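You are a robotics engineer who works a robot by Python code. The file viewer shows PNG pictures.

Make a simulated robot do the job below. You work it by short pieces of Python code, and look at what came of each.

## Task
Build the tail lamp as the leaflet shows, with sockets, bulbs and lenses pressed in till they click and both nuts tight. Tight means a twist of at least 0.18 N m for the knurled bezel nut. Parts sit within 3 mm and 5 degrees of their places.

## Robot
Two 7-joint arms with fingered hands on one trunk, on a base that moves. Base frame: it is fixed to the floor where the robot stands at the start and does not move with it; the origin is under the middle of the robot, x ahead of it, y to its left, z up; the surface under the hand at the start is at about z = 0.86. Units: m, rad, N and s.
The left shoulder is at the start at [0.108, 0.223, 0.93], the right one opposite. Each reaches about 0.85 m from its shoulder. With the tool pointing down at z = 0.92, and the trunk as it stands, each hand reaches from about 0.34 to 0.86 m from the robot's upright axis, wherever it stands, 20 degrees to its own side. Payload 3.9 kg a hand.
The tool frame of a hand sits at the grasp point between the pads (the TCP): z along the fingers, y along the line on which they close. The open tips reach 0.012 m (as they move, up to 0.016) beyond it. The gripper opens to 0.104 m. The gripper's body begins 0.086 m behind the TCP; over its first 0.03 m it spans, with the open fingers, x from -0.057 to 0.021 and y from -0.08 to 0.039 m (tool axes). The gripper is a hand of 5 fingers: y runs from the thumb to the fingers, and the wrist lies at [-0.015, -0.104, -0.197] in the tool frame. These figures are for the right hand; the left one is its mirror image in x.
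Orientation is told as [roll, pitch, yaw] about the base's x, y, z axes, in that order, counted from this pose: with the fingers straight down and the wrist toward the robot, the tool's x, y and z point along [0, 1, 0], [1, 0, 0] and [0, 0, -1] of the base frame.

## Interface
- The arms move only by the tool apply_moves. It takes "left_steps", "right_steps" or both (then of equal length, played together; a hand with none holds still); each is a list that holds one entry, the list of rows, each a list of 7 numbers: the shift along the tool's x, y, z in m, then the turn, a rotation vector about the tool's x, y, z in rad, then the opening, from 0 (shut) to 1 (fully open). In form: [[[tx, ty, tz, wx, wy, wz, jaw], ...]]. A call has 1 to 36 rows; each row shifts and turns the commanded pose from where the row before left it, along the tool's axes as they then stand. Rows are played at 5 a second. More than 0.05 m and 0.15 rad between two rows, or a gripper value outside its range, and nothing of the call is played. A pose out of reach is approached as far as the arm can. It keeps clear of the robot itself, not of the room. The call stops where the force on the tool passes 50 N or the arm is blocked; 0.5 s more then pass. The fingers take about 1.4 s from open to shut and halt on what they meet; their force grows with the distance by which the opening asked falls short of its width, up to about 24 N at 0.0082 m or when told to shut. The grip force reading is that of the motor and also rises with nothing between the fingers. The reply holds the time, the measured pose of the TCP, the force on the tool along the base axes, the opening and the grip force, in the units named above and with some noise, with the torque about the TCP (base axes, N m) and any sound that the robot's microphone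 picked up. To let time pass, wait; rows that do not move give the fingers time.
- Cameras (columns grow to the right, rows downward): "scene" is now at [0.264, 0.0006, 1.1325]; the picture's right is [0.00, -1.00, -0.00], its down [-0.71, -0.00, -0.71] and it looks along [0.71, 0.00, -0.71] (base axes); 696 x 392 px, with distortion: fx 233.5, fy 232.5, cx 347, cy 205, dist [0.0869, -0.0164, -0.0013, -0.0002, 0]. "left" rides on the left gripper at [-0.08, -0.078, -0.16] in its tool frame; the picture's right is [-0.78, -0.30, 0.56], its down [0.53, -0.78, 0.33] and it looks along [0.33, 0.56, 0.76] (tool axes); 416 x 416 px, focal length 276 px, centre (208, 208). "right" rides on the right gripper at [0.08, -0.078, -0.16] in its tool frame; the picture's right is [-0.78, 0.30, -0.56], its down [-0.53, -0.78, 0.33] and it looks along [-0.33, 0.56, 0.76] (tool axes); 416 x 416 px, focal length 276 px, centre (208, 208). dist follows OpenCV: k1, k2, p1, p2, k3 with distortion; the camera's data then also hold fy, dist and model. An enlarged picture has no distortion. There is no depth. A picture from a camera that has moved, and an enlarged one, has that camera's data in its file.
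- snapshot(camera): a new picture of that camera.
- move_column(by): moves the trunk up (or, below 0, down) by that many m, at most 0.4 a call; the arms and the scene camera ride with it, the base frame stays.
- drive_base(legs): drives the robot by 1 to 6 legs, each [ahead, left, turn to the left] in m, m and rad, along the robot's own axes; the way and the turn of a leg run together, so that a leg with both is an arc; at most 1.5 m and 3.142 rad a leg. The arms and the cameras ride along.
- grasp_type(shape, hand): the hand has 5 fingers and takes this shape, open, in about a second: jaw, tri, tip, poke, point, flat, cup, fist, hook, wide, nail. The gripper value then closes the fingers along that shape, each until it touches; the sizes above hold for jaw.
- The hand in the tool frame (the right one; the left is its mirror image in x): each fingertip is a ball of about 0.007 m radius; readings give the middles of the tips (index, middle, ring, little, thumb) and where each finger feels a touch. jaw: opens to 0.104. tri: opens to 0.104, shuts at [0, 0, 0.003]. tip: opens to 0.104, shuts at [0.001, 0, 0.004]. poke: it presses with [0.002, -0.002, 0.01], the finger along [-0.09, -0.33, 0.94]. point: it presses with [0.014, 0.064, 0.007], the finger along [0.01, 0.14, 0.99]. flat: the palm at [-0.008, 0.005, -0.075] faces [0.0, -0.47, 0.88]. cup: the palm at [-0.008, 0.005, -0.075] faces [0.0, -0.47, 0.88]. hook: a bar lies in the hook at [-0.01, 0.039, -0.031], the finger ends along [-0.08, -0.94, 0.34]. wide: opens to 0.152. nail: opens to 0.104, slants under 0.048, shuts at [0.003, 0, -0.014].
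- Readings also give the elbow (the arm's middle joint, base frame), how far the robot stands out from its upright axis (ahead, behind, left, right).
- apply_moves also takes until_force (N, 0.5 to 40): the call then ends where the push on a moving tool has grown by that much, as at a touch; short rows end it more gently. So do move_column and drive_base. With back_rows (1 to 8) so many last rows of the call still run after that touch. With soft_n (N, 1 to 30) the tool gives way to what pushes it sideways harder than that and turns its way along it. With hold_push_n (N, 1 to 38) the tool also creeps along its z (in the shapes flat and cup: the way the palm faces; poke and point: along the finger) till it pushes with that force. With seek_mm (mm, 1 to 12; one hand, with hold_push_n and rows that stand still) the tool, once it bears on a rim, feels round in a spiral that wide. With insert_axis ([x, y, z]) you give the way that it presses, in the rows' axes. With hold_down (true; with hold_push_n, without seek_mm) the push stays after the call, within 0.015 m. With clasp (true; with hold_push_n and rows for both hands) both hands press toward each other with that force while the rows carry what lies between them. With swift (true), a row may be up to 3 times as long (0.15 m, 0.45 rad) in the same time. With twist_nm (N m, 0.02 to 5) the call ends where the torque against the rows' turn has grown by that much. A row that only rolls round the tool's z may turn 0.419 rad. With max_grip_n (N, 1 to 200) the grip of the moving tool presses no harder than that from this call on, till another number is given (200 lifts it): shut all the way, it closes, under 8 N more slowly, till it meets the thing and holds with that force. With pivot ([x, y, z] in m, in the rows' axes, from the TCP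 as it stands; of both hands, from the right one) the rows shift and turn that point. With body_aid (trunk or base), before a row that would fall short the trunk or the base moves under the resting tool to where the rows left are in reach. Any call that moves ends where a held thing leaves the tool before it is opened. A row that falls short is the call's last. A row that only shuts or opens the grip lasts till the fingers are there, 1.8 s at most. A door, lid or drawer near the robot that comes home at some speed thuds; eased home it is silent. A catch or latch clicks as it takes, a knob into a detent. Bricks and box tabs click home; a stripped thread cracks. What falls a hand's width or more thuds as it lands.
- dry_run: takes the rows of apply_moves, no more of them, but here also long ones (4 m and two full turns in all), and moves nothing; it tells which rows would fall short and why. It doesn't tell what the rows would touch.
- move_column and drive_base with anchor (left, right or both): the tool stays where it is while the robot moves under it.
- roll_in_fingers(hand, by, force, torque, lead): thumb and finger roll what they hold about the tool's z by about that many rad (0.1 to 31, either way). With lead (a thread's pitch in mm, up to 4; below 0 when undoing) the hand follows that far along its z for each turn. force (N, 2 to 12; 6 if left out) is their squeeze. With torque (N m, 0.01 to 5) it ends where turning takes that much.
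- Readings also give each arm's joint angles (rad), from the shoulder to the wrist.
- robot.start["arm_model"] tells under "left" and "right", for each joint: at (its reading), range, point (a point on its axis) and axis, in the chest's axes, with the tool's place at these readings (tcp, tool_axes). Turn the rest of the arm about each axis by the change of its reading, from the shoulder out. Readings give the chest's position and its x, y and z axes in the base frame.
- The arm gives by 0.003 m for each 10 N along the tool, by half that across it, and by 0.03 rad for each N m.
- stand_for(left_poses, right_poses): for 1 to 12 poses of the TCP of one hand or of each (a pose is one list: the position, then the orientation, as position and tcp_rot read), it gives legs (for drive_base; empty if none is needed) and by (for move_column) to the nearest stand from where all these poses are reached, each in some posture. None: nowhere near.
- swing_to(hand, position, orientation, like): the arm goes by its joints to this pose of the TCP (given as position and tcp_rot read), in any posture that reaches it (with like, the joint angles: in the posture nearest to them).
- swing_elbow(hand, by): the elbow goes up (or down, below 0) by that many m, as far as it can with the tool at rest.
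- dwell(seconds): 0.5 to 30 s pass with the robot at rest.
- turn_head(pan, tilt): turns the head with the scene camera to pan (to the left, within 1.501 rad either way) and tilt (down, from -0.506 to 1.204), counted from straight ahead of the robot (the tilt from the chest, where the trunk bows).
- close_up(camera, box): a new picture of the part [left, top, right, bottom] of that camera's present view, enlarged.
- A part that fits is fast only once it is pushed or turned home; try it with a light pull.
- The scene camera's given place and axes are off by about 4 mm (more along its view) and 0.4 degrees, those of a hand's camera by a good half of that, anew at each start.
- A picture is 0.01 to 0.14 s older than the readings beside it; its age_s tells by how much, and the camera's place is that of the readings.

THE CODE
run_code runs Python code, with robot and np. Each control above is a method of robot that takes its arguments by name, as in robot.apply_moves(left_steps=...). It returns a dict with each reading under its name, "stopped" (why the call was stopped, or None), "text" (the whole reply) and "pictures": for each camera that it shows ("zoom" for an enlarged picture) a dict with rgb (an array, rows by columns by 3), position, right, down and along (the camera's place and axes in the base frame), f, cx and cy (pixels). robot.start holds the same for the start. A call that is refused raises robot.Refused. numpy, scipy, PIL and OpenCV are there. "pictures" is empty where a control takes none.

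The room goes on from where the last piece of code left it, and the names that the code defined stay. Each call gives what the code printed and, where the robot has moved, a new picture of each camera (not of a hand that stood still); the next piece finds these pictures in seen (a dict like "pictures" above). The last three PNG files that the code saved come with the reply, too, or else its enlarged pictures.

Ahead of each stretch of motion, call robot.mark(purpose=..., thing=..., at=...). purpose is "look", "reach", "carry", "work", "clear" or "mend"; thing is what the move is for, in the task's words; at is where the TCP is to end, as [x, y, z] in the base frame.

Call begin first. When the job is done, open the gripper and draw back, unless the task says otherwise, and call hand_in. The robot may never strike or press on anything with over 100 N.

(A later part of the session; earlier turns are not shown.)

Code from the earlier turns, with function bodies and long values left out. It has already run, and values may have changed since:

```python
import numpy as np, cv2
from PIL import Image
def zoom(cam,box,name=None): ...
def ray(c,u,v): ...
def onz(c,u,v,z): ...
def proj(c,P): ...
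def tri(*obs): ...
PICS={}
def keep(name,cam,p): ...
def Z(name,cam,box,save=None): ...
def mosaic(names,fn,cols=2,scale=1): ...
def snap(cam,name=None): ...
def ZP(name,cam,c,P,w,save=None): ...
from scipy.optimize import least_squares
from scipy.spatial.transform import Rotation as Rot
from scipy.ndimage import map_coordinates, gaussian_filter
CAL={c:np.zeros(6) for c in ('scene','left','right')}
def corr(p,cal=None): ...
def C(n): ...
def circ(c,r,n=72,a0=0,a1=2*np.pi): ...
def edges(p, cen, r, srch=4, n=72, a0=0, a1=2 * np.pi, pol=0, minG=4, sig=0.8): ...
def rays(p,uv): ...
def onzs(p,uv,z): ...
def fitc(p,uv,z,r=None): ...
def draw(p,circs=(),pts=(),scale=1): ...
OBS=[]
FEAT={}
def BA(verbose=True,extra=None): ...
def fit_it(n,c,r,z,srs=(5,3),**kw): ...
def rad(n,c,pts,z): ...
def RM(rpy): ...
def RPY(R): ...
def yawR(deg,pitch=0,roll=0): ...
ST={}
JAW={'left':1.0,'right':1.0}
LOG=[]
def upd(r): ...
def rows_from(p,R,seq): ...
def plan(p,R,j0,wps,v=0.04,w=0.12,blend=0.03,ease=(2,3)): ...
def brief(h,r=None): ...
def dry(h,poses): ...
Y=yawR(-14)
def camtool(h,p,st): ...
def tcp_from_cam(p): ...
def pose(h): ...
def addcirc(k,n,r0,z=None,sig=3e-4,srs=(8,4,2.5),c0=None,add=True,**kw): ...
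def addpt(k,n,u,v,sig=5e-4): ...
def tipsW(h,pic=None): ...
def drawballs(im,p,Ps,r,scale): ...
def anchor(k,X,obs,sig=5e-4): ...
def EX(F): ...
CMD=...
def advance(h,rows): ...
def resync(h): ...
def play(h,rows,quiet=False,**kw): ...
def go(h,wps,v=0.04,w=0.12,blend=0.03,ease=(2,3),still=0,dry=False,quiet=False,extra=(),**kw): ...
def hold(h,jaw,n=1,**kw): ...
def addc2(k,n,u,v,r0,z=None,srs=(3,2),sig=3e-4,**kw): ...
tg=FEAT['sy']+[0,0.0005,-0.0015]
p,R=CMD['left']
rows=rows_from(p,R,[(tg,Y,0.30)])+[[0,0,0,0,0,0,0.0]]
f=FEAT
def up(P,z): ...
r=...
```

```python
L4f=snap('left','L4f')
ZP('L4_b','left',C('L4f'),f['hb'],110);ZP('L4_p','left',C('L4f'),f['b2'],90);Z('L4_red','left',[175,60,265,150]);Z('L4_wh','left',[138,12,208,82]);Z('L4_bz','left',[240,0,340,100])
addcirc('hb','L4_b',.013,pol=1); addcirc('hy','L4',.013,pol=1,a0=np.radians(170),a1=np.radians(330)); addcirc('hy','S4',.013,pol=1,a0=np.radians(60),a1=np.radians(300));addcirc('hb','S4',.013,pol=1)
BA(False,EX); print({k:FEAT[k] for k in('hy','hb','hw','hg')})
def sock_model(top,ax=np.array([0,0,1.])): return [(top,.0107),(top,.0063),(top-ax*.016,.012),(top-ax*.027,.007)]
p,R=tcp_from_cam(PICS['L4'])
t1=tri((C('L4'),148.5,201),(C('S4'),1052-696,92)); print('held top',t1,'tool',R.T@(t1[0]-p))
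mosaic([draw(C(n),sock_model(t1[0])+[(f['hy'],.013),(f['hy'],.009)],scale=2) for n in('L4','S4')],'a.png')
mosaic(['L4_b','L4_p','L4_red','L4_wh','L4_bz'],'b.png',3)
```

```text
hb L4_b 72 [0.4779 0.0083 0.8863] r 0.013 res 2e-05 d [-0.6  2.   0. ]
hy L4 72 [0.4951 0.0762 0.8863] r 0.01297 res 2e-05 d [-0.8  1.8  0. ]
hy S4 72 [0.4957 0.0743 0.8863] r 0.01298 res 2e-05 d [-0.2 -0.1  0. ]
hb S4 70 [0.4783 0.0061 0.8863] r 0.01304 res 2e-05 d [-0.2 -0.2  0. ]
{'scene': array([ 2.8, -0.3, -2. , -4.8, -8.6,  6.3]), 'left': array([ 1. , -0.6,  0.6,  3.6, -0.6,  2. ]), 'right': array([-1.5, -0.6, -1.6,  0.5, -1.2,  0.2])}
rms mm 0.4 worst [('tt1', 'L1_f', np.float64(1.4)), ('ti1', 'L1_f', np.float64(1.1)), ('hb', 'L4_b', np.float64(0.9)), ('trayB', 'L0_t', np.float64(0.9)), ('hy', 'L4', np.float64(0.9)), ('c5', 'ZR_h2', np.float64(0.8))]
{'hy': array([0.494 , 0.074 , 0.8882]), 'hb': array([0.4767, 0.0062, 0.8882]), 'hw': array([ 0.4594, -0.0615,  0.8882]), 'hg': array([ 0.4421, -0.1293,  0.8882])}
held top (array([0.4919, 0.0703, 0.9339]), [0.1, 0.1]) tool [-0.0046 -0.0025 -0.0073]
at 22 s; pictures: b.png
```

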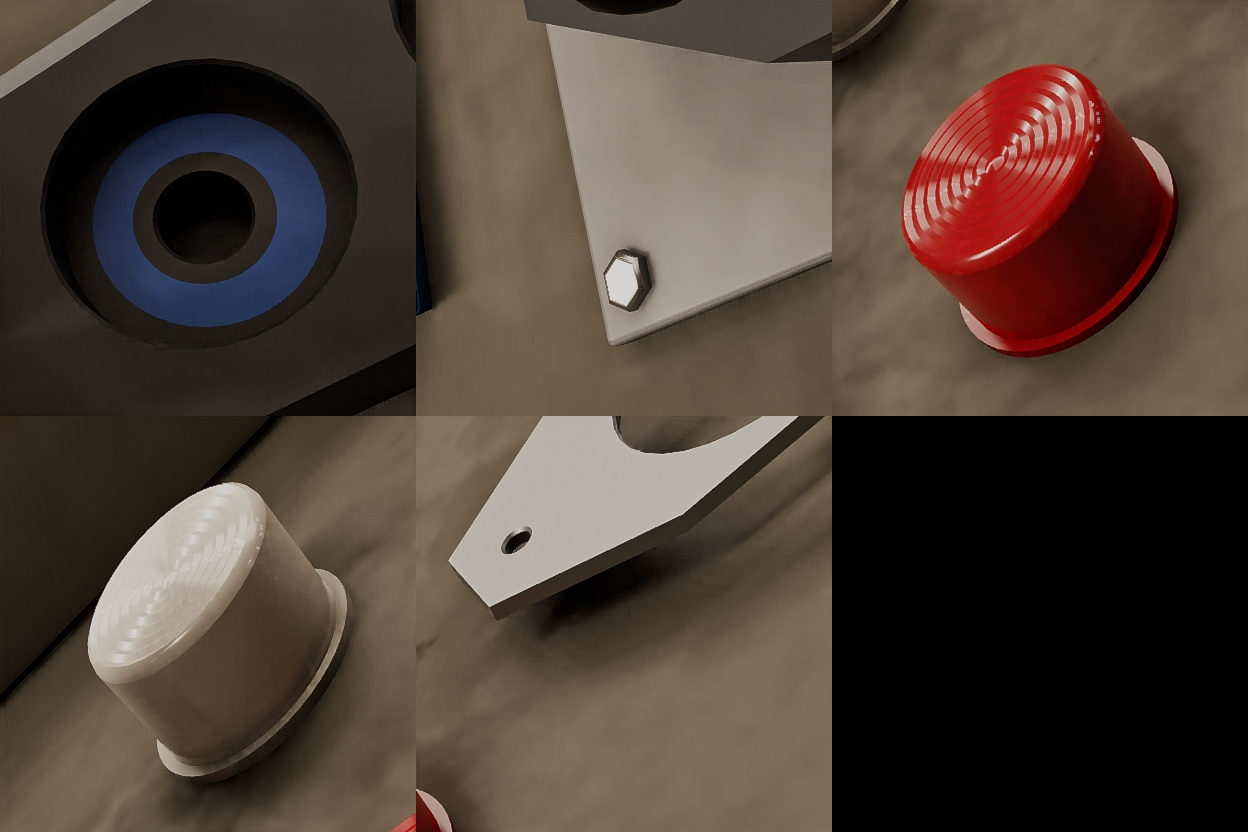

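```python
PD={}   # per-pose corrections of hand cameras: key -> (dx,dy,dz,wx,wy,wz), base frame, turning about the TCP
def pkey(p): return (p['cam'],)+tuple(np.round(p['position'],4))+tuple(np.round(p['along'],4))
def Rcam(p):
    R=np.stack([p['right'],p['down'],p['along']],1).astype(float); U,_,Vt=np.linalg.svd(R); return U@Vt
def corr(p,pd=True):
    k=CAL[p['cam']]; R=Rcam(p); q=dict(p)
    o=np.array(p['position'])+R@k[:3]; R2=R@Rot.from_rotvec(k[3:]).as_matrix()
    if pd and pkey(p) in PD:
        d=PD[pkey(p)]; t=tcp_from_cam(p)[0]; W=Rot.from_rotvec(d[3:]).as_matrix()
        o=t+W@(o-t)+d[:3]; R2=W@R2
    q['position']=o; q['right'],q['down'],q['along']=R2.T
    return q
def truepose(p):
    p=PICS[p] if isinstance(p,str) else p
    t,R=tcp_from_cam(p); d=PD.get(pkey(p),np.zeros(6))
    return t+d[:3],Rot.from_rotvec(d[3:]).as_matrix()@R
TOOLF={'ti1':(PICS['L1_f'],np.array([0.0001, 0.0254, 0.0044])),'tt1':(PICS['L1_f'],np.array([-0.0003, -0.0258, 0.0036]))}
def BA(show=()):
    names=sorted({o[0] for o in OBS})
    for k in names:
        if k not in FEAT:
            ob=[(C(n),u,v) for kk,n,u,v,s in OBS if kk==k]
            FEAT[k]=tri(*ob)[0] if len(ob)>1 else onz(*ob[0],0.89)
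    cams=['scene','left','right']
    keys=sorted({pkey(PICS[o[1]]) for o in OBS if PICS[o[1]]['cam']!='scene'}|{pkey(v[0]) for v in TOOLF.values()})
    nk=len(keys); nf=18+6*nk
    x0=np.concatenate([CAL[c] for c in cams]+[PD.get(k,np.zeros(6)) for k in keys]+[FEAT[k] for k in names])
    pri=np.array([.003,.003,.005,.005,.005,.005]+[.002,.002,.003,.003,.003,.003]*2+[.0009,.0009,.0009,.002,.002,.002]*nk)
    D=[]
    for k,n,u,v,s in OBS:
        p=PICS[n]; q=dict(p); q.update(right=np.array([1.,0,0]),down=np.array([0,1.,0]),along=np.array([0,0,1.]))
        hand=p['cam']!='scene'
        D.append((names.index(k),cams.index(p['cam']),Rcam(p),np.array(p['position']),rays(q,[u,v])[0],s,keys.index(pkey(p)) if hand else nk,tcp_from_cam(p)[0] if hand else np.zeros(3)))
    fi,ci,Rs,Os,ds,ss,ki,Ts=[np.array(a) for a in zip(*D)]
    TF=[(names.index(k),keys.index(pkey(p)),*tcp_from_cam(p),t) for k,(p,t) in TOOLF.items() if k in names]
    def geo(x):
        K=x[:18].reshape(3,6); Dp=np.vstack([x[18:nf].reshape(-1,6),np.zeros(6)]); X=x[nf:].reshape(-1,3)
        dR=Rot.from_rotvec(K[:,3:]).as_matrix(); W=Rot.from_rotvec(Dp[:,3:]).as_matrix()
        Y=np.einsum('nji,nj->ni',W[ki],X[fi]-Dp[ki,:3]-Ts)+Ts
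        Y=np.einsum('nji,nj->ni',Rs,Y-Os)-K[ci,:3]
        Y=np.einsum('nji,nj->ni',dR[ci],Y)
        return (Y[:,:2]-ds[:,:2]*Y[:,2:])/np.linalg.norm(ds,axis=1)[:,None]**.5
    def res(x):
        X=x[nf:].reshape(-1,3); F=dict(zip(names,X)); Dp=x[18:nf].reshape(-1,6)
        out=[(geo(x)/ss[:,None]).ravel(),x[:nf]/pri]
        for grp,pitch,sg in ((['hy','hb','hw','hg'],.07,1e-4),(['sw','sy','sg','sb'],.05,3e-4)):
            a,b,c,d=[F[g] for g in grp]
            out+= [(a-2*b+c)/sg,(b-2*c+d)/sg,[(a[2]-d[2])/1e-4,(np.linalg.norm(a-d)-3*pitch)/(2*sg)]]
        out+=[((F['studL']+F['studR'])-(F['hy']+F['hg']))[:2]/4e-4,[(F['studL'][2]-F['studR'][2])/3e-4]]
        for a,b in [('trayA','trayB'),('b1','b2'),('b1','b3'),('b1','b4'),('c1','c2'),('c1','c3'),('c1','c4'),('c1','c5'),('c1','c0')]: out.append([(F[a][2]-F[b][2])/3e-4])
        for i,j,t,R,tt in TF: out.append((X[i]-(t+Dp[j,:3]+Rot.from_rotvec(Dp[j,3:]).as_matrix()@R@tt))/3e-4)
        return np.concatenate(out)
    s=least_squares(res,x0,loss='soft_l1',x_scale=1e-3,max_nfev=30)
    for i,c in enumerate(cams): CAL[c]=s.x[6*i:6*i+6]
    for i,k in enumerate(keys): PD[k]=s.x[18+6*i:24+6*i]
    sd=np.sqrt(np.diag(np.linalg.pinv(s.jac.T@s.jac)))
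    for i,k in enumerate(names):
        FEAT[k]=s.x[nf+3*i:nf+3+3*i]
        if k in show: print(k,FEAT[k],(sd[nf+3*i:nf+3+3*i]*1000).round(1))
    print({c:(CAL[c]*1000).round(1) for c in cams})
    g=np.linalg.norm(geo(s.x),axis=1)*1000
    print('rms mm',np.sqrt((g**2).mean()).round(2),'worst',[(OBS[i][0],OBS[i][1],float(g[i].round(1))) for i in np.argsort(-g)[:5]])
addpt('b2','L4_p',622-416,281)
OBS[:]=[o for o in OBS if not(o[0]=='sy' and o[1] in('S1_t',))]
BA(['hy','hb','hw','hg','sy','sw','sg','sb','c1','trayA','studL'])
for k,v in PD.items(): print(k[:4],(v*1000).round(1))
p,R=truepose('L4'); print('true tcp',p)
o,d=ray(C('L4'),148.5,201); o=R.T@(o-p); d=R.T@d; top=o+d*(-0.0015-o[2])/d[2]; print('top in tool',top)
topW=p+R@top
mosaic([draw(C(n),sock_model(topW)+[(f['hy'],.013),(f['hy'],.009)]) for n in('L4','S4')],'a.png',scale=1)
```

```text
c1 [0.5411 0.0978 0.8998] [1.  0.8 0.9]
hb [0.4774 0.0066 0.8879] [0.4 0.5 0.8]
hg [ 0.4428 -0.1291  0.8879] [0.5 0.5 0.8]
hw [ 0.4601 -0.0612  0.8879] [0.4 0.5 0.8]
hy [0.4947 0.0745 0.8879] [0.5 0.5 0.8]
sb [0.5526 0.4    0.8922] [0.8 0.9 0.9]
sg [0.5402 0.3515 0.8922] [0.8 0.8 0.9]
studL [0.5107 0.1376 0.9214] [0.6 0.7 0.9]
sw [0.5155 0.2545 0.8922] [0.7 0.7 0.9]
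sy [0.5279 0.303  0.8922] [0.7 0.7 0.9]
trayA [0.5759 0.2135 0.8766] [0.9 0.8 1.1]
{'scene': array([ 2.8, -0.5, -2. , -4.6, -9.5,  5.7]), 'left': array([-0.3, -0.2,  0.9,  4.1,  0.5,  1.1]), 'right': array([-1.1, -0.9, -1.5,  0.7, -1. ,  0.2])}
rms mm 0.29 worst [('trayB', 'L0_t', 0.9), ('c1', 'L0_h', 0.8), ('c5', 'ZR_h2', 0.8), ('c2', 'ZL_h', 0.7), ('c1', 'ZL_h', 0.6)]
('left', np.float64(0.399), np.float64(0.016), np.float64(1.086)) [ 0.3 -1.2  0.1 -0.1 -0.1 -0.1]
('left', np.float64(0.4159), np.float64(0.1264), np.float64(1.3358)) [ 0.1  0.2 -0.1  0.2 -0.1 -0.2]
('left', np.float64(0.4303), np.float64(0.2417), np.float64(1.1029)) [-0.3  0.4  0.7 -0.2 -0.2 -0.8]
('left', np.float64(0.4323), np.float64(0.2426), np.float64(1.0509)) [-0.8 -0.4 -0.3 -0.3 -0.2 -0. ]
('right', np.float64(0.3953), np.float64(-0.0949), np.float64(1.3453)) [ 0.   0.3  0.   0.3 -0.   0.1]
true tcp [0.4958 0.0729 0.9268]
top in tool [-0.0006  0.0007 -0.0015]
at 22 s; pictures: a.png
```

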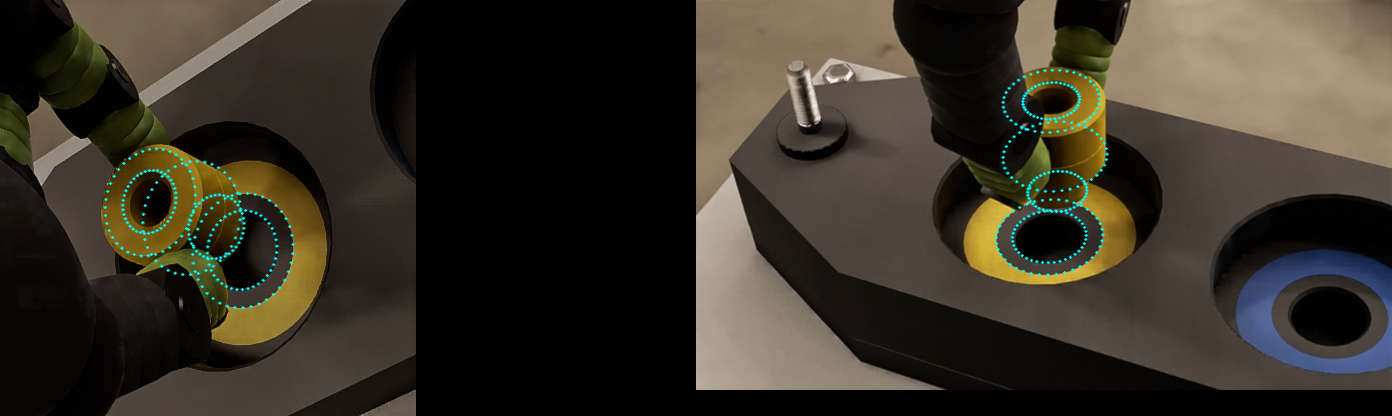

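```python
off=R@top; off[2]=0
tg=f['hy']-off
r=go('left',[(up(tg,0.918),Y,0),(up(tg,0.900),Y,0)],v=0.004,blend=0.002,ease=(0,0),until_force=4)
print(r['left_fingertips'])
Z('L5','left',[170,200,290,320]); ZP('S5','scene',corr(snap('scene')),up(f['hy'],.9),116)
mosaic(['L5','S5'],'a.png')
```

```text
left t 23.7 pos [0.4929, 0.0766, 0.9091] rot [-0.001, -0.007, -0.245] F [0.6, 0.4, -1.8] T [0.03, -0.03, -0.01] w 0.0197 gf 6.2 stop: stopped in row 7 (left hand): the force on the tool changed by as much as was asked; the commanded pose now lies on the row's line, as far along as the tool got
   | left_touch: [[0.0003, 0.0123, 0.0038], -, -, -, [-0.0008, -0.0115, 0.0028]]
   | left joints allow a turn about the tool's z of: [3.491, -2.618]
   | stopped in row 7 (left hand): the force on the tool changed by as much as was asked; the commanded pose now lies on the row's line, as far along as the tool got
   now [0.4938 0.0745 0.9084] err mm [ 0.9 -2.1 -0.7] rot err [ 0.004  0.002 -0.001]
[[-0.0005, 0.0165, 0.0036], [0.0079, -0.0034, -0.0579], [0.0246, -0.0048, -0.0655], [0.0373, -0.0058, -0.0716], [0.0003, -0.0174, 0.0034]]
at 24 s; pictures: scene, left, a.png
```

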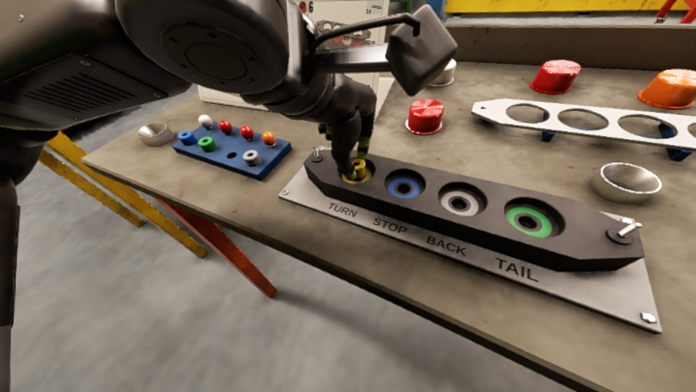

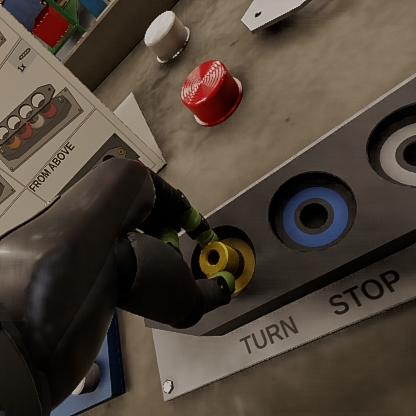

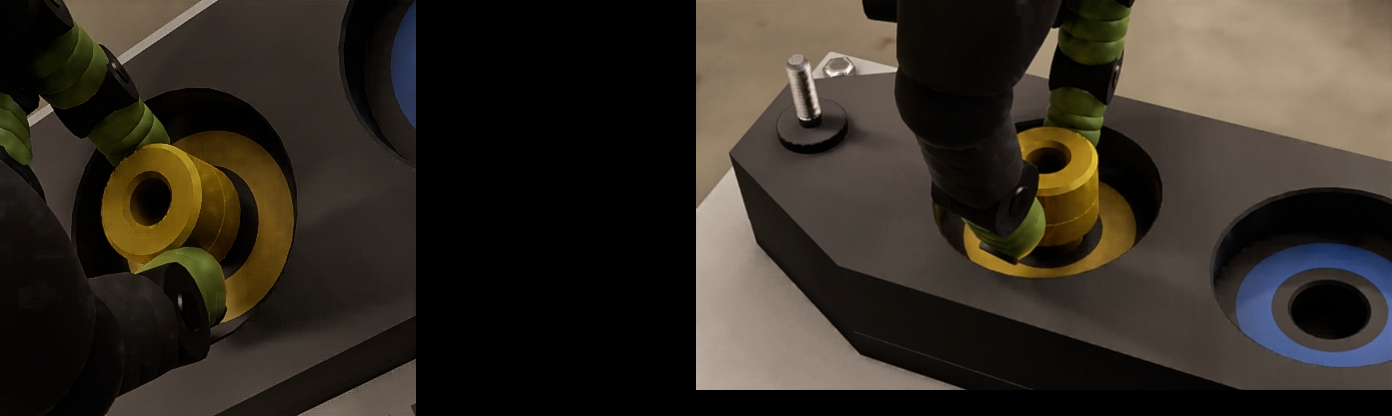

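```python
import re
def play(h,rows,quiet=False,**kw):
    r=None
    while rows:
        ch=rows[:36]; rows=rows[36:]
        r=upd(robot.apply_moves(**{h+'_steps':[ch]},**kw))
        m=re.search(r'stopped in row (\d+)',r['stopped'] or '')
        if m and 'back_rows' not in kw and "row's line" in r['stopped'] and 'hold_push_n' not in kw:
            k=int(m.group(1)); advance(h,ch[:k-1]); p,R=CMD[h]; d=R@np.array(ch[k-1][:3]); L=np.linalg.norm(d)
            a=((np.array(r[h+'_position'])-p)@d)/L**2 if L>1e-6 else 1
            CMD[h]=(p+a*d,R@Rot.from_rotvec(np.clip(a,0,1)*np.array(ch[k-1][3:6])).as_matrix()); JAW[h]=ch[k-1][6]; break
        JAW[h]=ch[-1][6]; advance(h,ch)
        if r['stopped'] or 'soft_n' in kw or 'seek_mm' in kw:
            CMD[h]=(np.array(r[h+'_position']),RM(r[h+'_tcp_rot'])); break
        if 'hold_push_n' in kw:
            p,R=CMD[h]; CMD[h]=(p+R[:,2]*((np.array(r[h+'_position'])-p)@R[:,2]),R)
    if not quiet:
        brief(h,r); a,b=pose(h); print('   now',a,'err mm',((a-CMD[h][0])*1000).round(1),'rot err',Rot.from_matrix(b@CMD[h][1].T).as_rotvec().round(3))
    return r
def brief(h,r=None):
    r=r or ST
    print(h,'t',r.get('time'),'pos',r[h+'_position'],'rot',r[h+'_tcp_rot'],'F',r[h+'_ft_force'],'T',r[h+'_torque'],'w',r[h+'_grip_width'],'gf',r[h+'_finger_force'],'tips',[r[h+'_fingertips'][i] for i in(0,4)])
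    known=('time','left_','right_','trunk','robot x','stands','chest','head','left joints','right joints')
    for l in r['text'].split('\n'):
        if not l.startswith(known) or (l.startswith(h) and ('touch' in l or 'mean' in l)): print('   |',l)
CMD['left']=(up(tg,0.909),Y)
robot.mark(purpose='work',thing='yellow socket',at=[float(x) for x in up(tg,0.902)])
r=go('left',[(up(tg,0.899),Y,0)],v=0.002,ease=(0,0),until_force=9)
Z('L6','left',[170,200,290,320]); ZP('S6','scene',corr(snap('scene')),up(f['hy'],.9),116)
mosaic(['L6','S6'],'a.png')
```

```text
left t 25.4 pos [0.4946, 0.0738, 0.9071] rot [-0.004, -0.009, -0.243] F [2.4, -0.6, 1.6] T [0.04, -0.02, 0.0] w 0.0184 gf 6.1 tips [[-0.0011, 0.0166, 0.0039], [0.0003, -0.0174, 0.0034]]
   | left_touch: [[-0.0009, 0.0123, 0.005], -, -, -, [-0.0002, -0.0116, 0.0028]]
   | stopped in row 6 (left hand): the force on the tool changed by as much as was asked; the commanded pose now lies on the row's line, as far along as the tool got
   now [0.4941 0.0735 0.9071] err mm [ 0.  -1.7 -0. ] rot err [-0.002 -0.007 -0.001]
at 25 s; pictures: scene, a.png
```

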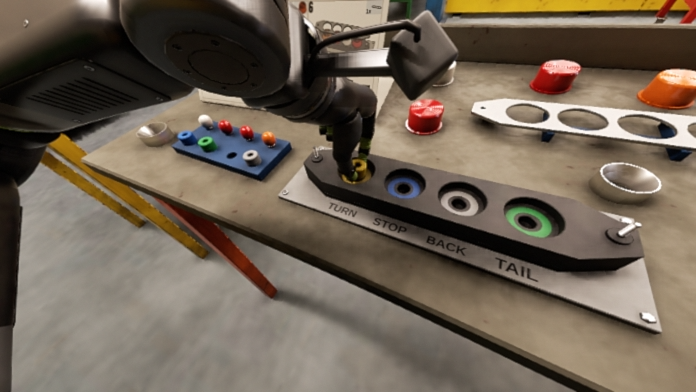

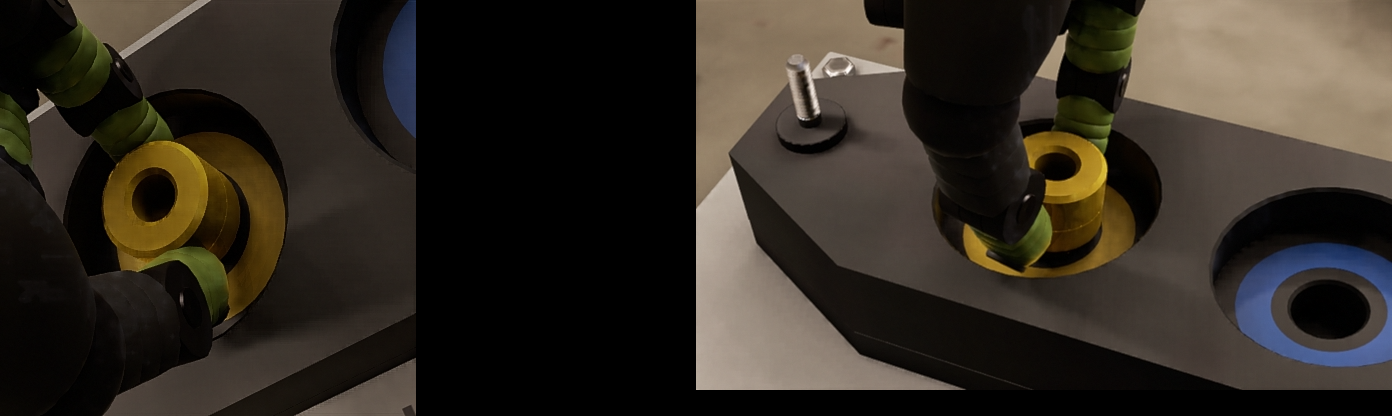

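```python
hold('left',0.29,quiet=True)
r=go('left',[(up(f['hy'],0.924),Y,0.29)],v=0.012,ease=(0,0),extra=[[0,0,0,0,0,0,0.0]])
print(r['left_fingertips'])
Z('L7','left',[170,200,290,320]); ZP('S7','scene',corr(snap('scene')),up(f['hy'],.9),116)
mosaic(['L7','S7'],'a.png')
```

```text
left t 29.5 pos [0.4931, 0.0742, 0.9219] rot [-0.004, -0.008, -0.243] F [-0.3, 0.4, -0.3] T [0.01, 0.0, 0.0] w 0.0021 gf 5.6 tips [[-0.0022, 0.0049, 0.0028], [0.0001, -0.0053, 0.0014]]
   now [0.494  0.073  0.9218] err mm [-0.7 -1.5 -2.2] rot err [-0.003 -0.005 -0.   ]
[[-0.0022, 0.0049, 0.0028], [0.0086, -0.0037, -0.0497], [0.0254, -0.0078, -0.0581], [0.0363, -0.0084, -0.0641], [0.0001, -0.0053, 0.0014]]
at 29 s; pictures: scene, left, a.png
```

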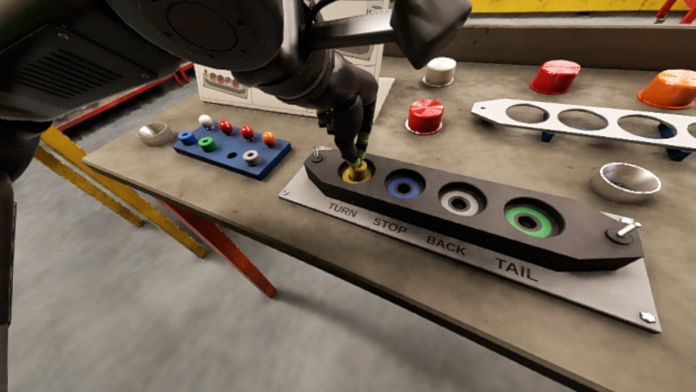

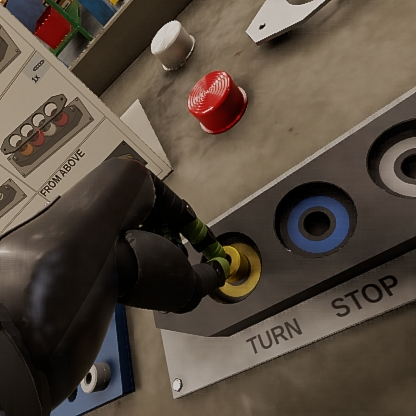

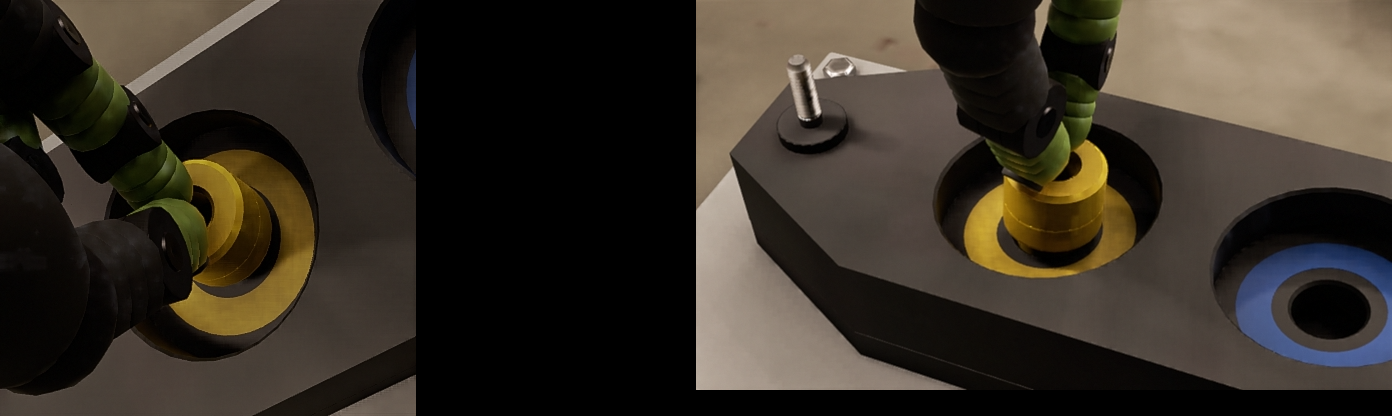

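```python
tg=f['hy']+[0.0005,0.0005,0]
r=go('left',[(up(tg,0.902),Y,0)],v=0.003,ease=(0,0),until_force=22)
Z('L8','left',[170,200,290,320]); ZP('S8','scene',corr(snap('scene')),up(f['hy'],.9),116)
mosaic(['L8','S8'],'a.png')
```

```text
left t 31.6 pos [0.4927, 0.0744, 0.9177] rot [-0.006, -0.002, -0.241] F [0.4, 0.0, 1.3] T [0.01, 0.0, -0.01] w 0.0002 gf 5.7 tips [[-0.0022, 0.0049, 0.0028], [-0.0003, -0.006, 0.0027]]
   | heard: snap
   | stopped in row 8 (left hand): the force on the tool changed by as much as was asked; the commanded pose now lies on the row's line, as far along as the tool got
   now [0.4949 0.0739 0.918 ] err mm [ 0.1 -0.7  0.3] rot err [-0.002 -0.001  0.001]
at 32 s; pictures: scene, left, a.png
```

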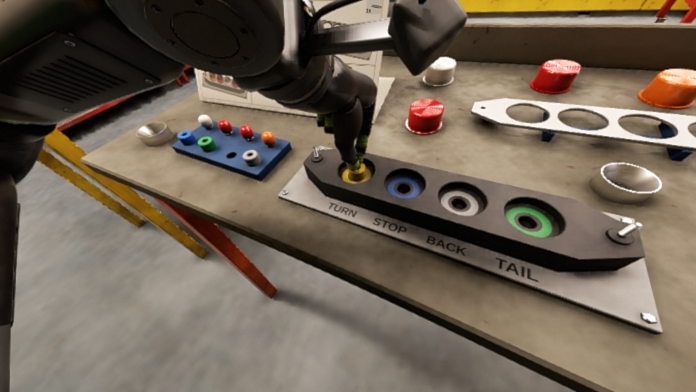

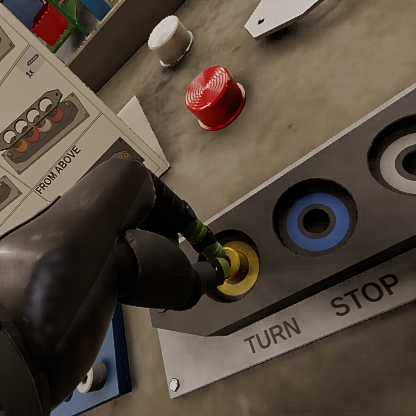

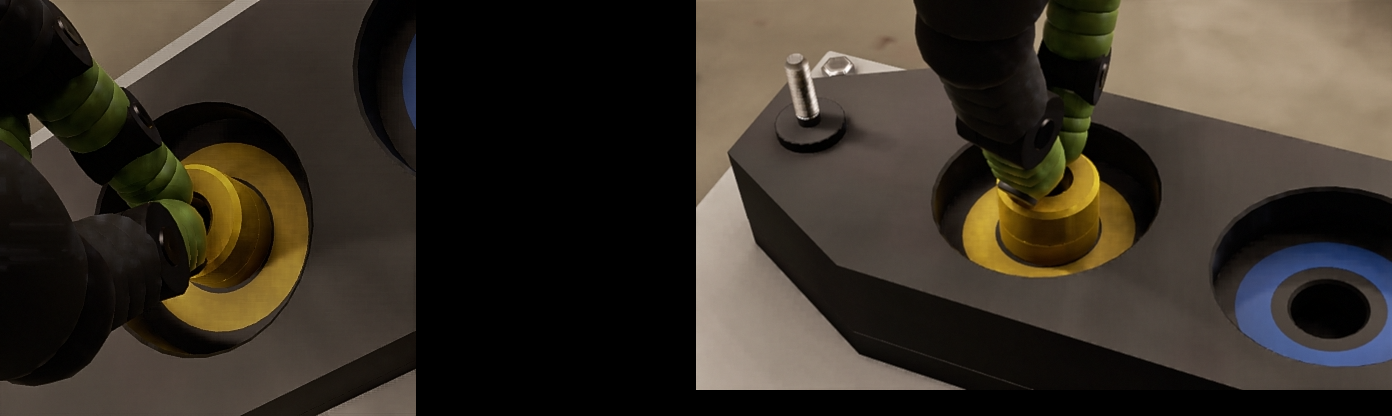

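```python
def grads(p,sig=1.0):
    im=np.sqrt(p['rgb'].astype(float)+4)
    gx=gaussian_filter(im,(sig,sig,0),order=(0,1,0)); gy=gaussian_filter(im,(sig,sig,0),order=(1,0,0)); return gx,gy
def match(p,c0,model,rng=.004,step=.0004,cap=0.25,zs=(0,),sig=1.2,n=48):
    # model: list of (dz,r[,a0,a1]); best centre by edge strength along the circles
    gx,gy=grads(p,sig); H,W=gx.shape[:2]
    B=np.vstack([circ([0,0,m[0]],m[1],n,*np.radians(m[2:] or (0,360))) for m in model])
    B2=np.vstack([circ([0,0,m[0]],m[1],n,*(np.radians(m[2:] or (0,360))+1e-3)) for m in model])
    c0=np.array(c0,float); t=proj(p,c0+B2)-proj(p,c0+B); nr=np.stack([t[:,1],-t[:,0]],1); nr/=np.linalg.norm(nr,axis=1)[:,None]
    def score(Cs):
        uv=proj(p,(Cs[:,None]+B[None]).reshape(-1,3)); N=np.tile(nr,(len(Cs),1)); s=0
        for k in range(3):
            a=map_coordinates(gx[...,k],[uv[:,1],uv[:,0]],order=1); b=map_coordinates(gy[...,k],[uv[:,1],uv[:,0]],order=1)
            s=s+(a*N[:,0]+b*N[:,1])**2
        s=np.sqrt(s); return (s/(s+cap)).reshape(len(Cs),-1).mean(1)
    best=None
    for dz in zs:
        c=c0+[0,0,dz]
        if dz:
            d=c0-p['position']; c=c0+d*dz/d[2]
        for R_,S_ in((rng,step),(step,step/4)):
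            g=np.arange(-R_,R_+1e-9,S_); Cs=c+np.array([[a,b,0] for a in g for b in g]); s=score(Cs); c=Cs[s.argmax()]
        if best is None or s.max()>best[1]: best=(c,s.max())
    return best
SOCK=[(0,.0107),(0,.0063),(-.0013,.012),(-.0013,.005)]
RING=[(0,.013),(0,.023),(0,.009)]
HB={'left':[170,200,290,320],'right':[126,200,246,320]}
def mdl(c,model): return [(c+np.array([0,0,m[0]]),m[1]) for m in model]
def locate(h,name,c0,model,box=None,**kw):
    p=corr(Z(name,h,box or HB[h])); c,s=match(p,c0,model,**kw); t,R=tcp_from_cam(PICS[name])
    print(name,'found',c,'score',round(s,2),'vs guess',((c-c0)*1000).round(1),'in tool',(R.T@(c-t)*1000).round(1))
    return c,R.T@(c-t),draw(p,mdl(c,model))
print(match(C('S8'),up(f['hy'],.9035),SOCK+[(-.0156,.012,90,270)],zs=np.arange(-.003,.0031,.001)))
robot.mark(purpose='reach',thing='blue socket',at=[float(x) for x in up(f['sb'],0.8905)])
GZ=0.8905
r=go('left',[(up(f['hy'],0.955),None,0.1),(up(f['sb'],0.955),Y,0.33),(up(f['sb'],GZ),Y,0.33)],v=0.045,blend=[0.03,0.045],ease=(2,4),still=1)
c,t,im=locate('left','Lb1',f['sb'],SOCK); Image.fromarray(im).save('a.png')
```

```text
(array([0.492 , 0.0731, 0.9065]), np.float64(0.6357254572765764))
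left t 34.6 pos [0.5519, 0.3997, 0.8877] rot [-0.002, -0.003, -0.242] F [-0.6, 0.4, 2.6] T [-0.04, -0.08, 0.01] w 0.0342 gf 0.1 tips [[0.0003, 0.0242, 0.0038], [-0.0006, -0.0254, 0.0035]]
   | left_touch: [[-0.0034, 0.0266, 0.0119], -, -, -, -]
   now [0.5519 0.3978 0.8885] err mm [-0.7 -2.1 -2. ] rot err [ 0.001 -0.001  0.001]
Lb1 found [0.5532 0.3995 0.8922] score 0.71 vs guess [ 0.6 -0.5  0. ] in tool [ 1.9  0.9 -3.8]
at 35 s; pictures: scene, left, a.png
```

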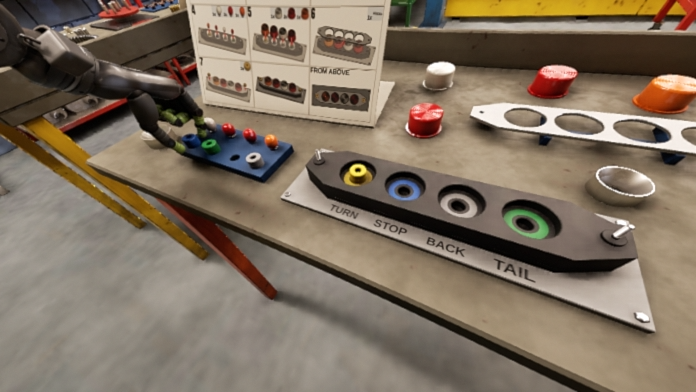

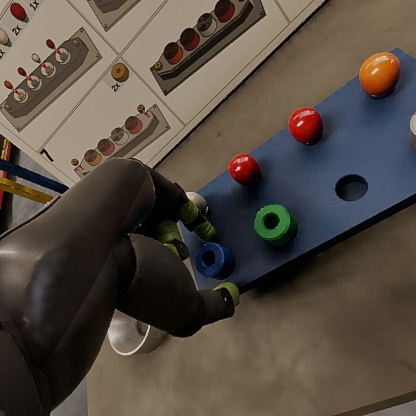

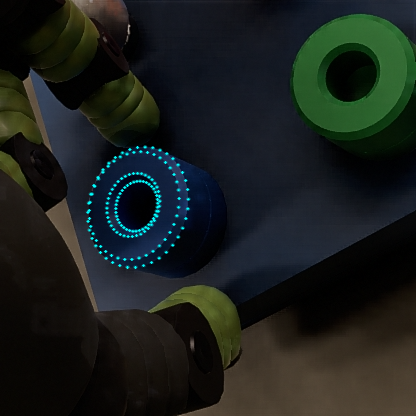

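```python
Sx=snap('scene'); ZP('S9','scene',corr(Sx),up(f['hy'],.9),116)
ims=[draw(C('S9'),mdl(up(f['hy'],.9035),SOCK+[(-.0156,.012)])+[(f['hy'],.023)],scale=2)]
Image.fromarray(ims[0]).save('b.png')
tg=up(c,0.8912)
p,R=CMD['left']; r=play('left',rows_from(p,R,[(tg,Y,0.30)])+[[0,0,0,0,0,0,0.0]],max_grip_n=6)
c,t,im=locate('left','Lb2',c,SOCK); Image.fromarray(im).save('a.png')
```

```text
left t 35.7 pos [0.5502, 0.4003, 0.8878] rot [-0.002, -0.001, -0.242] F [0.4, -0.5, 0.9] T [-0.02, -0.03, -0.01] w 0.0231 gf 5.7 tips [[-0.0002, 0.0169, 0.0032], [-0.0003, -0.017, 0.0019]]
   | left_touch: [[0.0005, 0.013, 0.005], -, -, -, [-0.0002, -0.0109, 0.0021]]
   now [0.5519 0.3992 0.8879] err mm [-1.3 -0.3 -3.3] rot err [0.001 0.001 0.001]
Lb2 found [0.5527 0.4006 0.8922] score 0.7 vs guess [-0.5  1.1  0. ] in tool [ 1.5  0.4 -4.3]
at 36 s; pictures: scene, left, b.png, a.png
```

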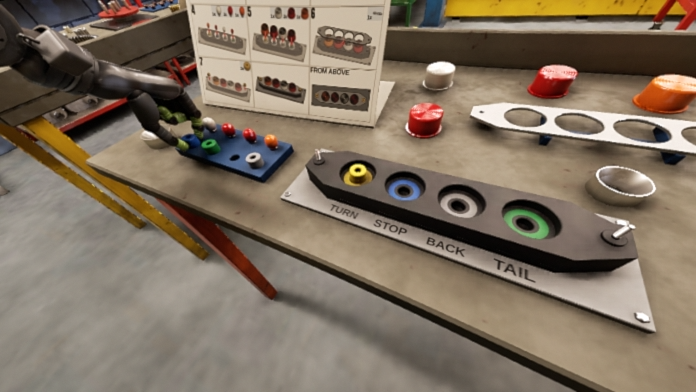

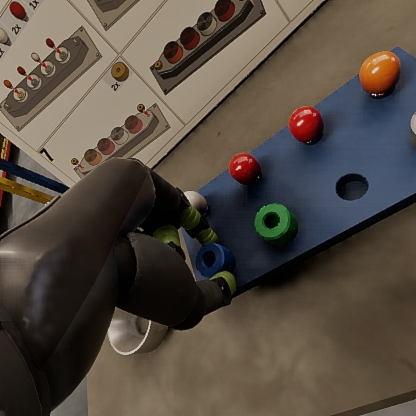

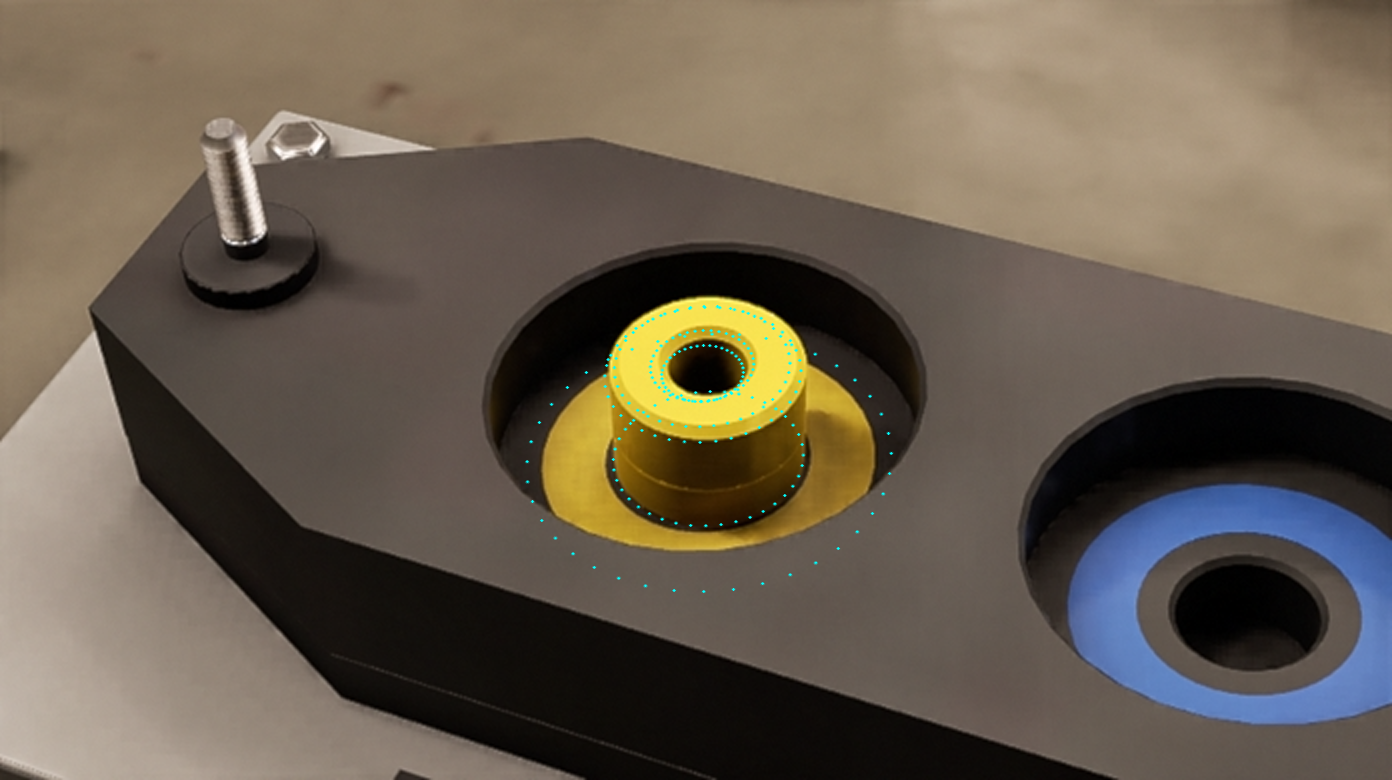

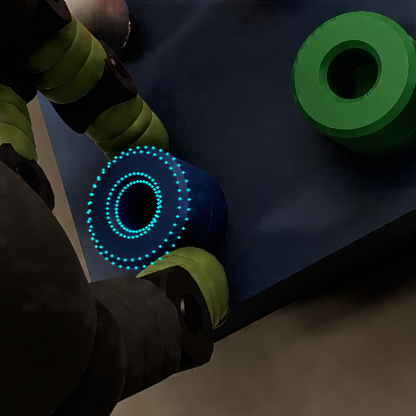

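```python
def rebias(h,k=0.7,axes=(0,0,1)):
    m=(np.array(ST[h+'_position'])+pose(h)[0])/2; p,R=CMD[h]; d=(m-p)*np.array(axes)*k; CMD[h]=(p+d,R); print('rebias',(d*1000).round(1))
rebias('left',0.85)
RING=[(0,.013),(0,.021),(0,.009)]
def carry_to(h,pk,t,Rw,zc,zh,thing,v=0.04):
    off=Rw@t; off[2]=0; tg=FEAT[pk]-off
    robot.mark(purpose='carry',thing=thing,at=[float(x) for x in up(tg,zh-0.015)])
    return go(h,[(up(CMD[h][0],zc),None,0),(up(tg,zc),Rw,0),(up(tg,zh),Rw,0)],v=v,blend=[0.045,0.03],ease=(3,4),still=1)
tb=np.array([0.0012,0.0002,-0.004])
carry_to('left','hb',tb,Y,0.968,0.920,'blue socket')
def rel_check(h,name,t,model,pk,pmodel,zpk=None):
    p=corr(Z(name,h,HB[h])); tp,R=tcp_from_cam(PICS[name])
    c,s=match(p,tp+R@t,model,rng=.003); hc,s2=match(p,FEAT[pk] if zpk is None else up(FEAT[pk],zpk),pmodel,rng=.004)
    print('part',c,round(s,2),'in tool',(R.T@(c-tp)*1000).round(1),'| place',hc,round(s2,2),'vs map',((hc-FEAT[pk])*1000).round(1),'| part-place',((c-hc)*1000).round(1))
    return R.T@(c-tp),hc,draw(p,mdl(c,model)+mdl(hc,pmodel))
tb,hc,im=rel_check('left','Lb3',tb,SOCK,'hb',RING)
ZP('Sb3','scene',corr(snap('scene')),up(f['hb'],.9),116); mosaic([im,'Sb3'],'a.png')
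```

```text
rebias [-0.   0.  -2.8]
left t 39.6 pos [0.4748, 0.0057, 0.9201] rot [0.0, -0.001, -0.242] F [-0.2, -0.1, -0.1] T [-0.03, -0.01, -0.01] w 0.0195 gf 5.7 tips [[0.0003, 0.0174, 0.0036], [0.0003, -0.0169, 0.0025]]
   | left_touch: [[-0.001, 0.0123, 0.0052], -, -, -, [0.0002, -0.0108, 0.0037]]
   now [0.4746 0.0051 0.9208] err mm [-2.3 -0.4  0.8] rot err [0.002 0.002 0.003]
part [0.4752 0.0065 0.9248] 0.7 in tool [ 1.5  0.2 -4. ] | place [0.4762 0.0067 0.8879] 0.59 vs map [-1.2  0.1  0. ] | part-place [-1.  -0.2 36.9]
at 40 s; pictures: scene, left, a.png
```

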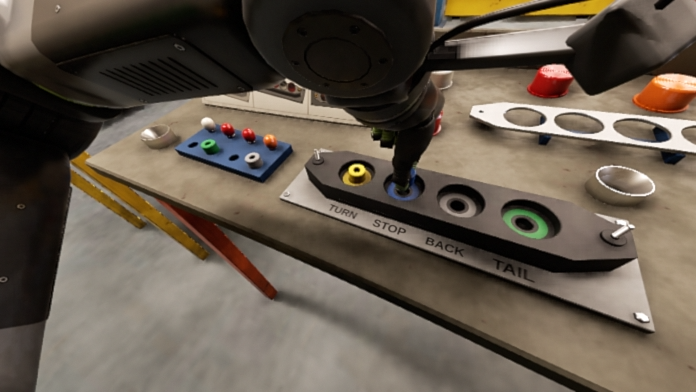

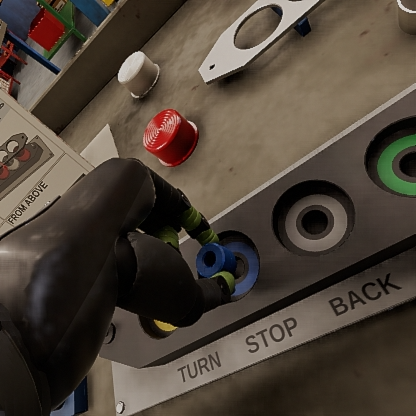

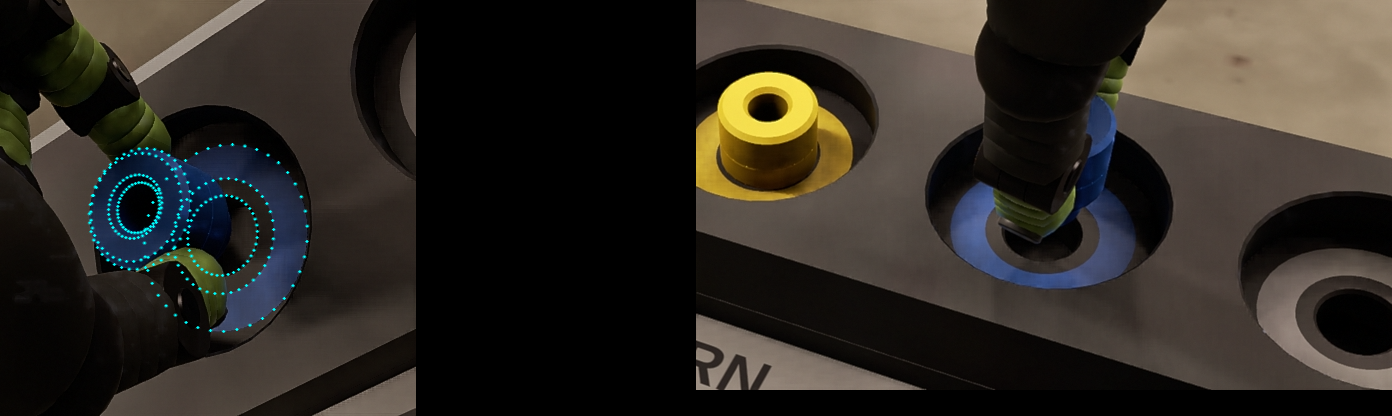

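```python
rebias('left',0.5,(1,0,0))
def insert_socket(pk,t,thing):
    off=Y@t; off[2]=0; tg=FEAT[pk]-off
    zt=0.9075+t[2]
    r=go('left',[(up(tg,zt+0.012),Y,0),(up(tg,zt-0.002),Y,0)],v=0.004,blend=0.002,ease=(0,0),until_force=6)
    print('socket top z',round(r['left_position'][2]-t[2],4))
    return r['left_position'][2]-t[2]
zt=insert_socket('hb',tb,'blue socket')
if zt<0.9125:
    hold('left',0.28,quiet=True)
    r=go('left',[(up(f['hb'],0.925),Y,0.28)],v=0.012,ease=(0,0),extra=[[0,0,0,0,0,0,0.0]])
Z('Lb4','left',HB['left']); ZP('Sb4','scene',corr(snap('scene')),up(f['hb'],.9),116); mosaic(['Lb4','Sb4'],'a.png')
```

```text
rebias [-1.1 -0.   0. ]
left t 41.5 pos [0.4763, 0.0044, 0.9071] rot [-0.001, 0.001, -0.242] F [-1.5, -0.7, 1.0] T [0.01, 0.02, -0.02] w 0.0195 gf 6.3 tips [[-0.0015, 0.0162, 0.0041], [0.0003, -0.0169, 0.0025]]
   | left_touch: [[-0.0003, 0.0122, 0.0049], -, -, -, [0.0002, -0.0119, 0.0046]]
   | stopped in row 5 (left hand): the force on the tool changed by as much as was asked; the commanded pose now lies on the row's line, as far along as the tool got
   now [0.4757 0.0031 0.9077] err mm [-1.1 -2.1  0.6] rot err [0.003 0.002 0.001]
socket top z 0.9111
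left t 45.5 pos [0.4771, 0.0072, 0.9245] rot [-0.001, 0.001, -0.242] F [-0.7, 0.2, 0.0] T [0.01, 0.01, 0.0] w 0.0 gf 6.3 tips [[-0.0022, 0.0057, 0.0041], [0.0002, -0.0049, 0.0026]]
   now [0.4769 0.0057 0.9248] err mm [-0.5 -0.9 -0.2] rot err [-0.     0.001 -0.   ]
at 46 s; pictures: scene, left, a.png
```

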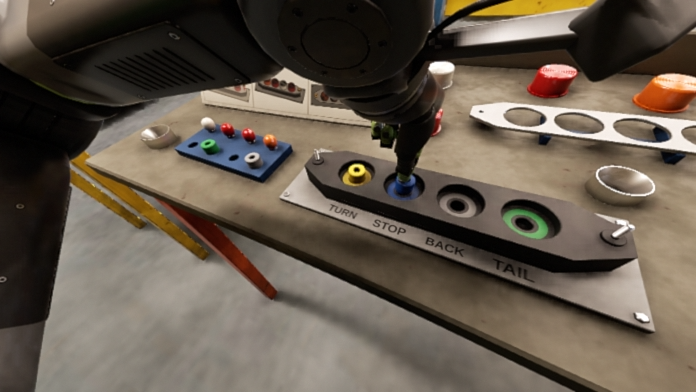

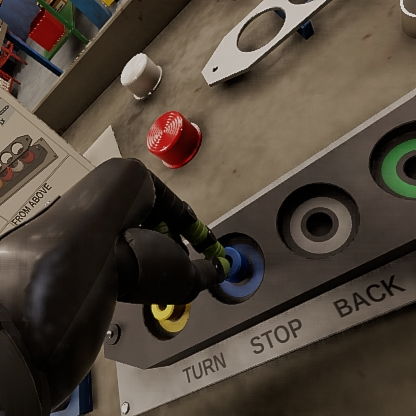

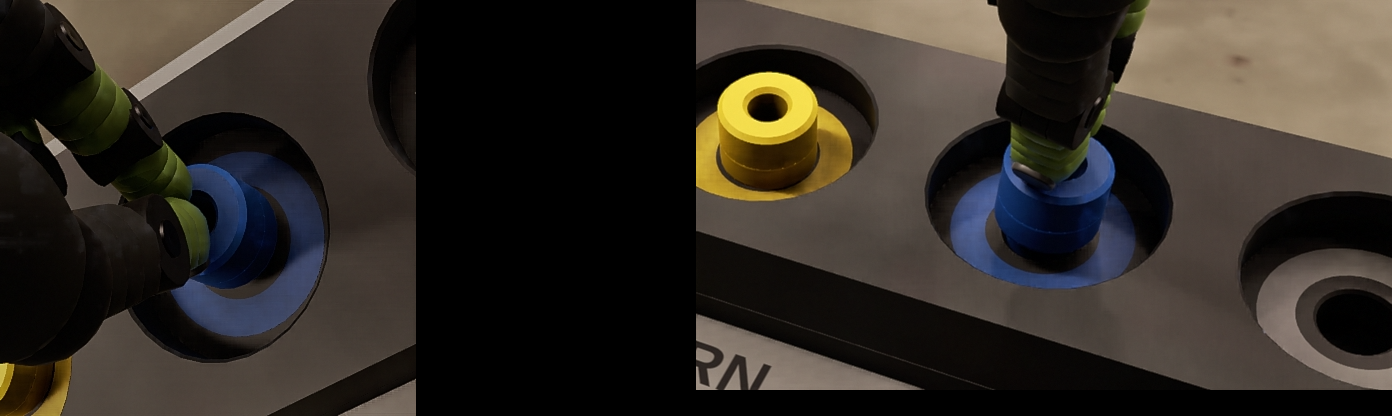

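```python
def press_socket(pk,thing):
    tg=FEAT[pk]+[0.0005,0.0005,0]
    robot.mark(purpose='work',thing=thing,at=[float(x) for x in up(tg,0.914)])
    r=go('left',[(up(tg,0.904),Y,0)],v=0.003,ease=(0,0),until_force=24)
    if r['stopped']: p,R=CMD['left']; CMD['left']=(p-[0,0,0.002],R)
    return 'snap' in r['text']
def reach_socket(k,thing):
    robot.mark(purpose='reach',thing=thing,at=[float(x) for x in up(f[k],GZ)])
    r=go('left',[(up(CMD['left'][0],0.955),None,0.1),(up(f[k],0.955),Y,0.33),(up(f[k],GZ+0.001),Y,0.33)],v=0.045,blend=[0.03,0.045],ease=(2,4),still=1)
    return locate('left','L_'+k,f[k],SOCK)
if press_socket('hb','blue socket'):
    c,t,im=reach_socket('sw','grey socket')
    ZP('Sb5','scene',corr(snap('scene')),up(f['hb'],.9),116)
    mosaic([im,draw(C('Sb5'),mdl(up(f['hb'],.9042),SOCK+[(-.0163,.012)]))],'a.png')
```

```text
left t 47.9 pos [0.4801, 0.0085, 0.9161] rot [0.001, -0.003, -0.239] F [1.4, -1.1, 1.1] T [-0.01, -0.02, -0.01] w 0.0 gf 4.5 tips [[-0.001, 0.0061, 0.004], [0.0006, -0.0044, 0.0024]]
   | heard: snap
   | stopped in row 8 (left hand): the force on the tool changed by as much as was asked; the commanded pose now lies on the row's line, as far along as the tool got
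   now [0.4801 0.0079 0.9179] err mm [2.6 1.1 1.9] rot err [ 0.001 -0.005  0.005]
left t 50.5 pos [0.5137, 0.2555, 0.8923] rot [-0.002, -0.005, -0.243] F [0.1, 0.7, -1.5] T [-0.02, -0.02, 0.0] w 0.0328 gf 0.0 tips [[0.0003, 0.0233, 0.004], [0.0006, -0.0246, 0.0032]]
   now [0.5143 0.2545 0.8938] err mm [-1.2  0.   2.3] rot err [ 0.002 -0.004  0.003]
L_sw found [0.5152 0.2542 0.8922] score 0.71 vs guess [-0.3 -0.3  0. ] in tool [-0.1  1.   1.6]
at 51 s; pictures: scene, left, a.png
```

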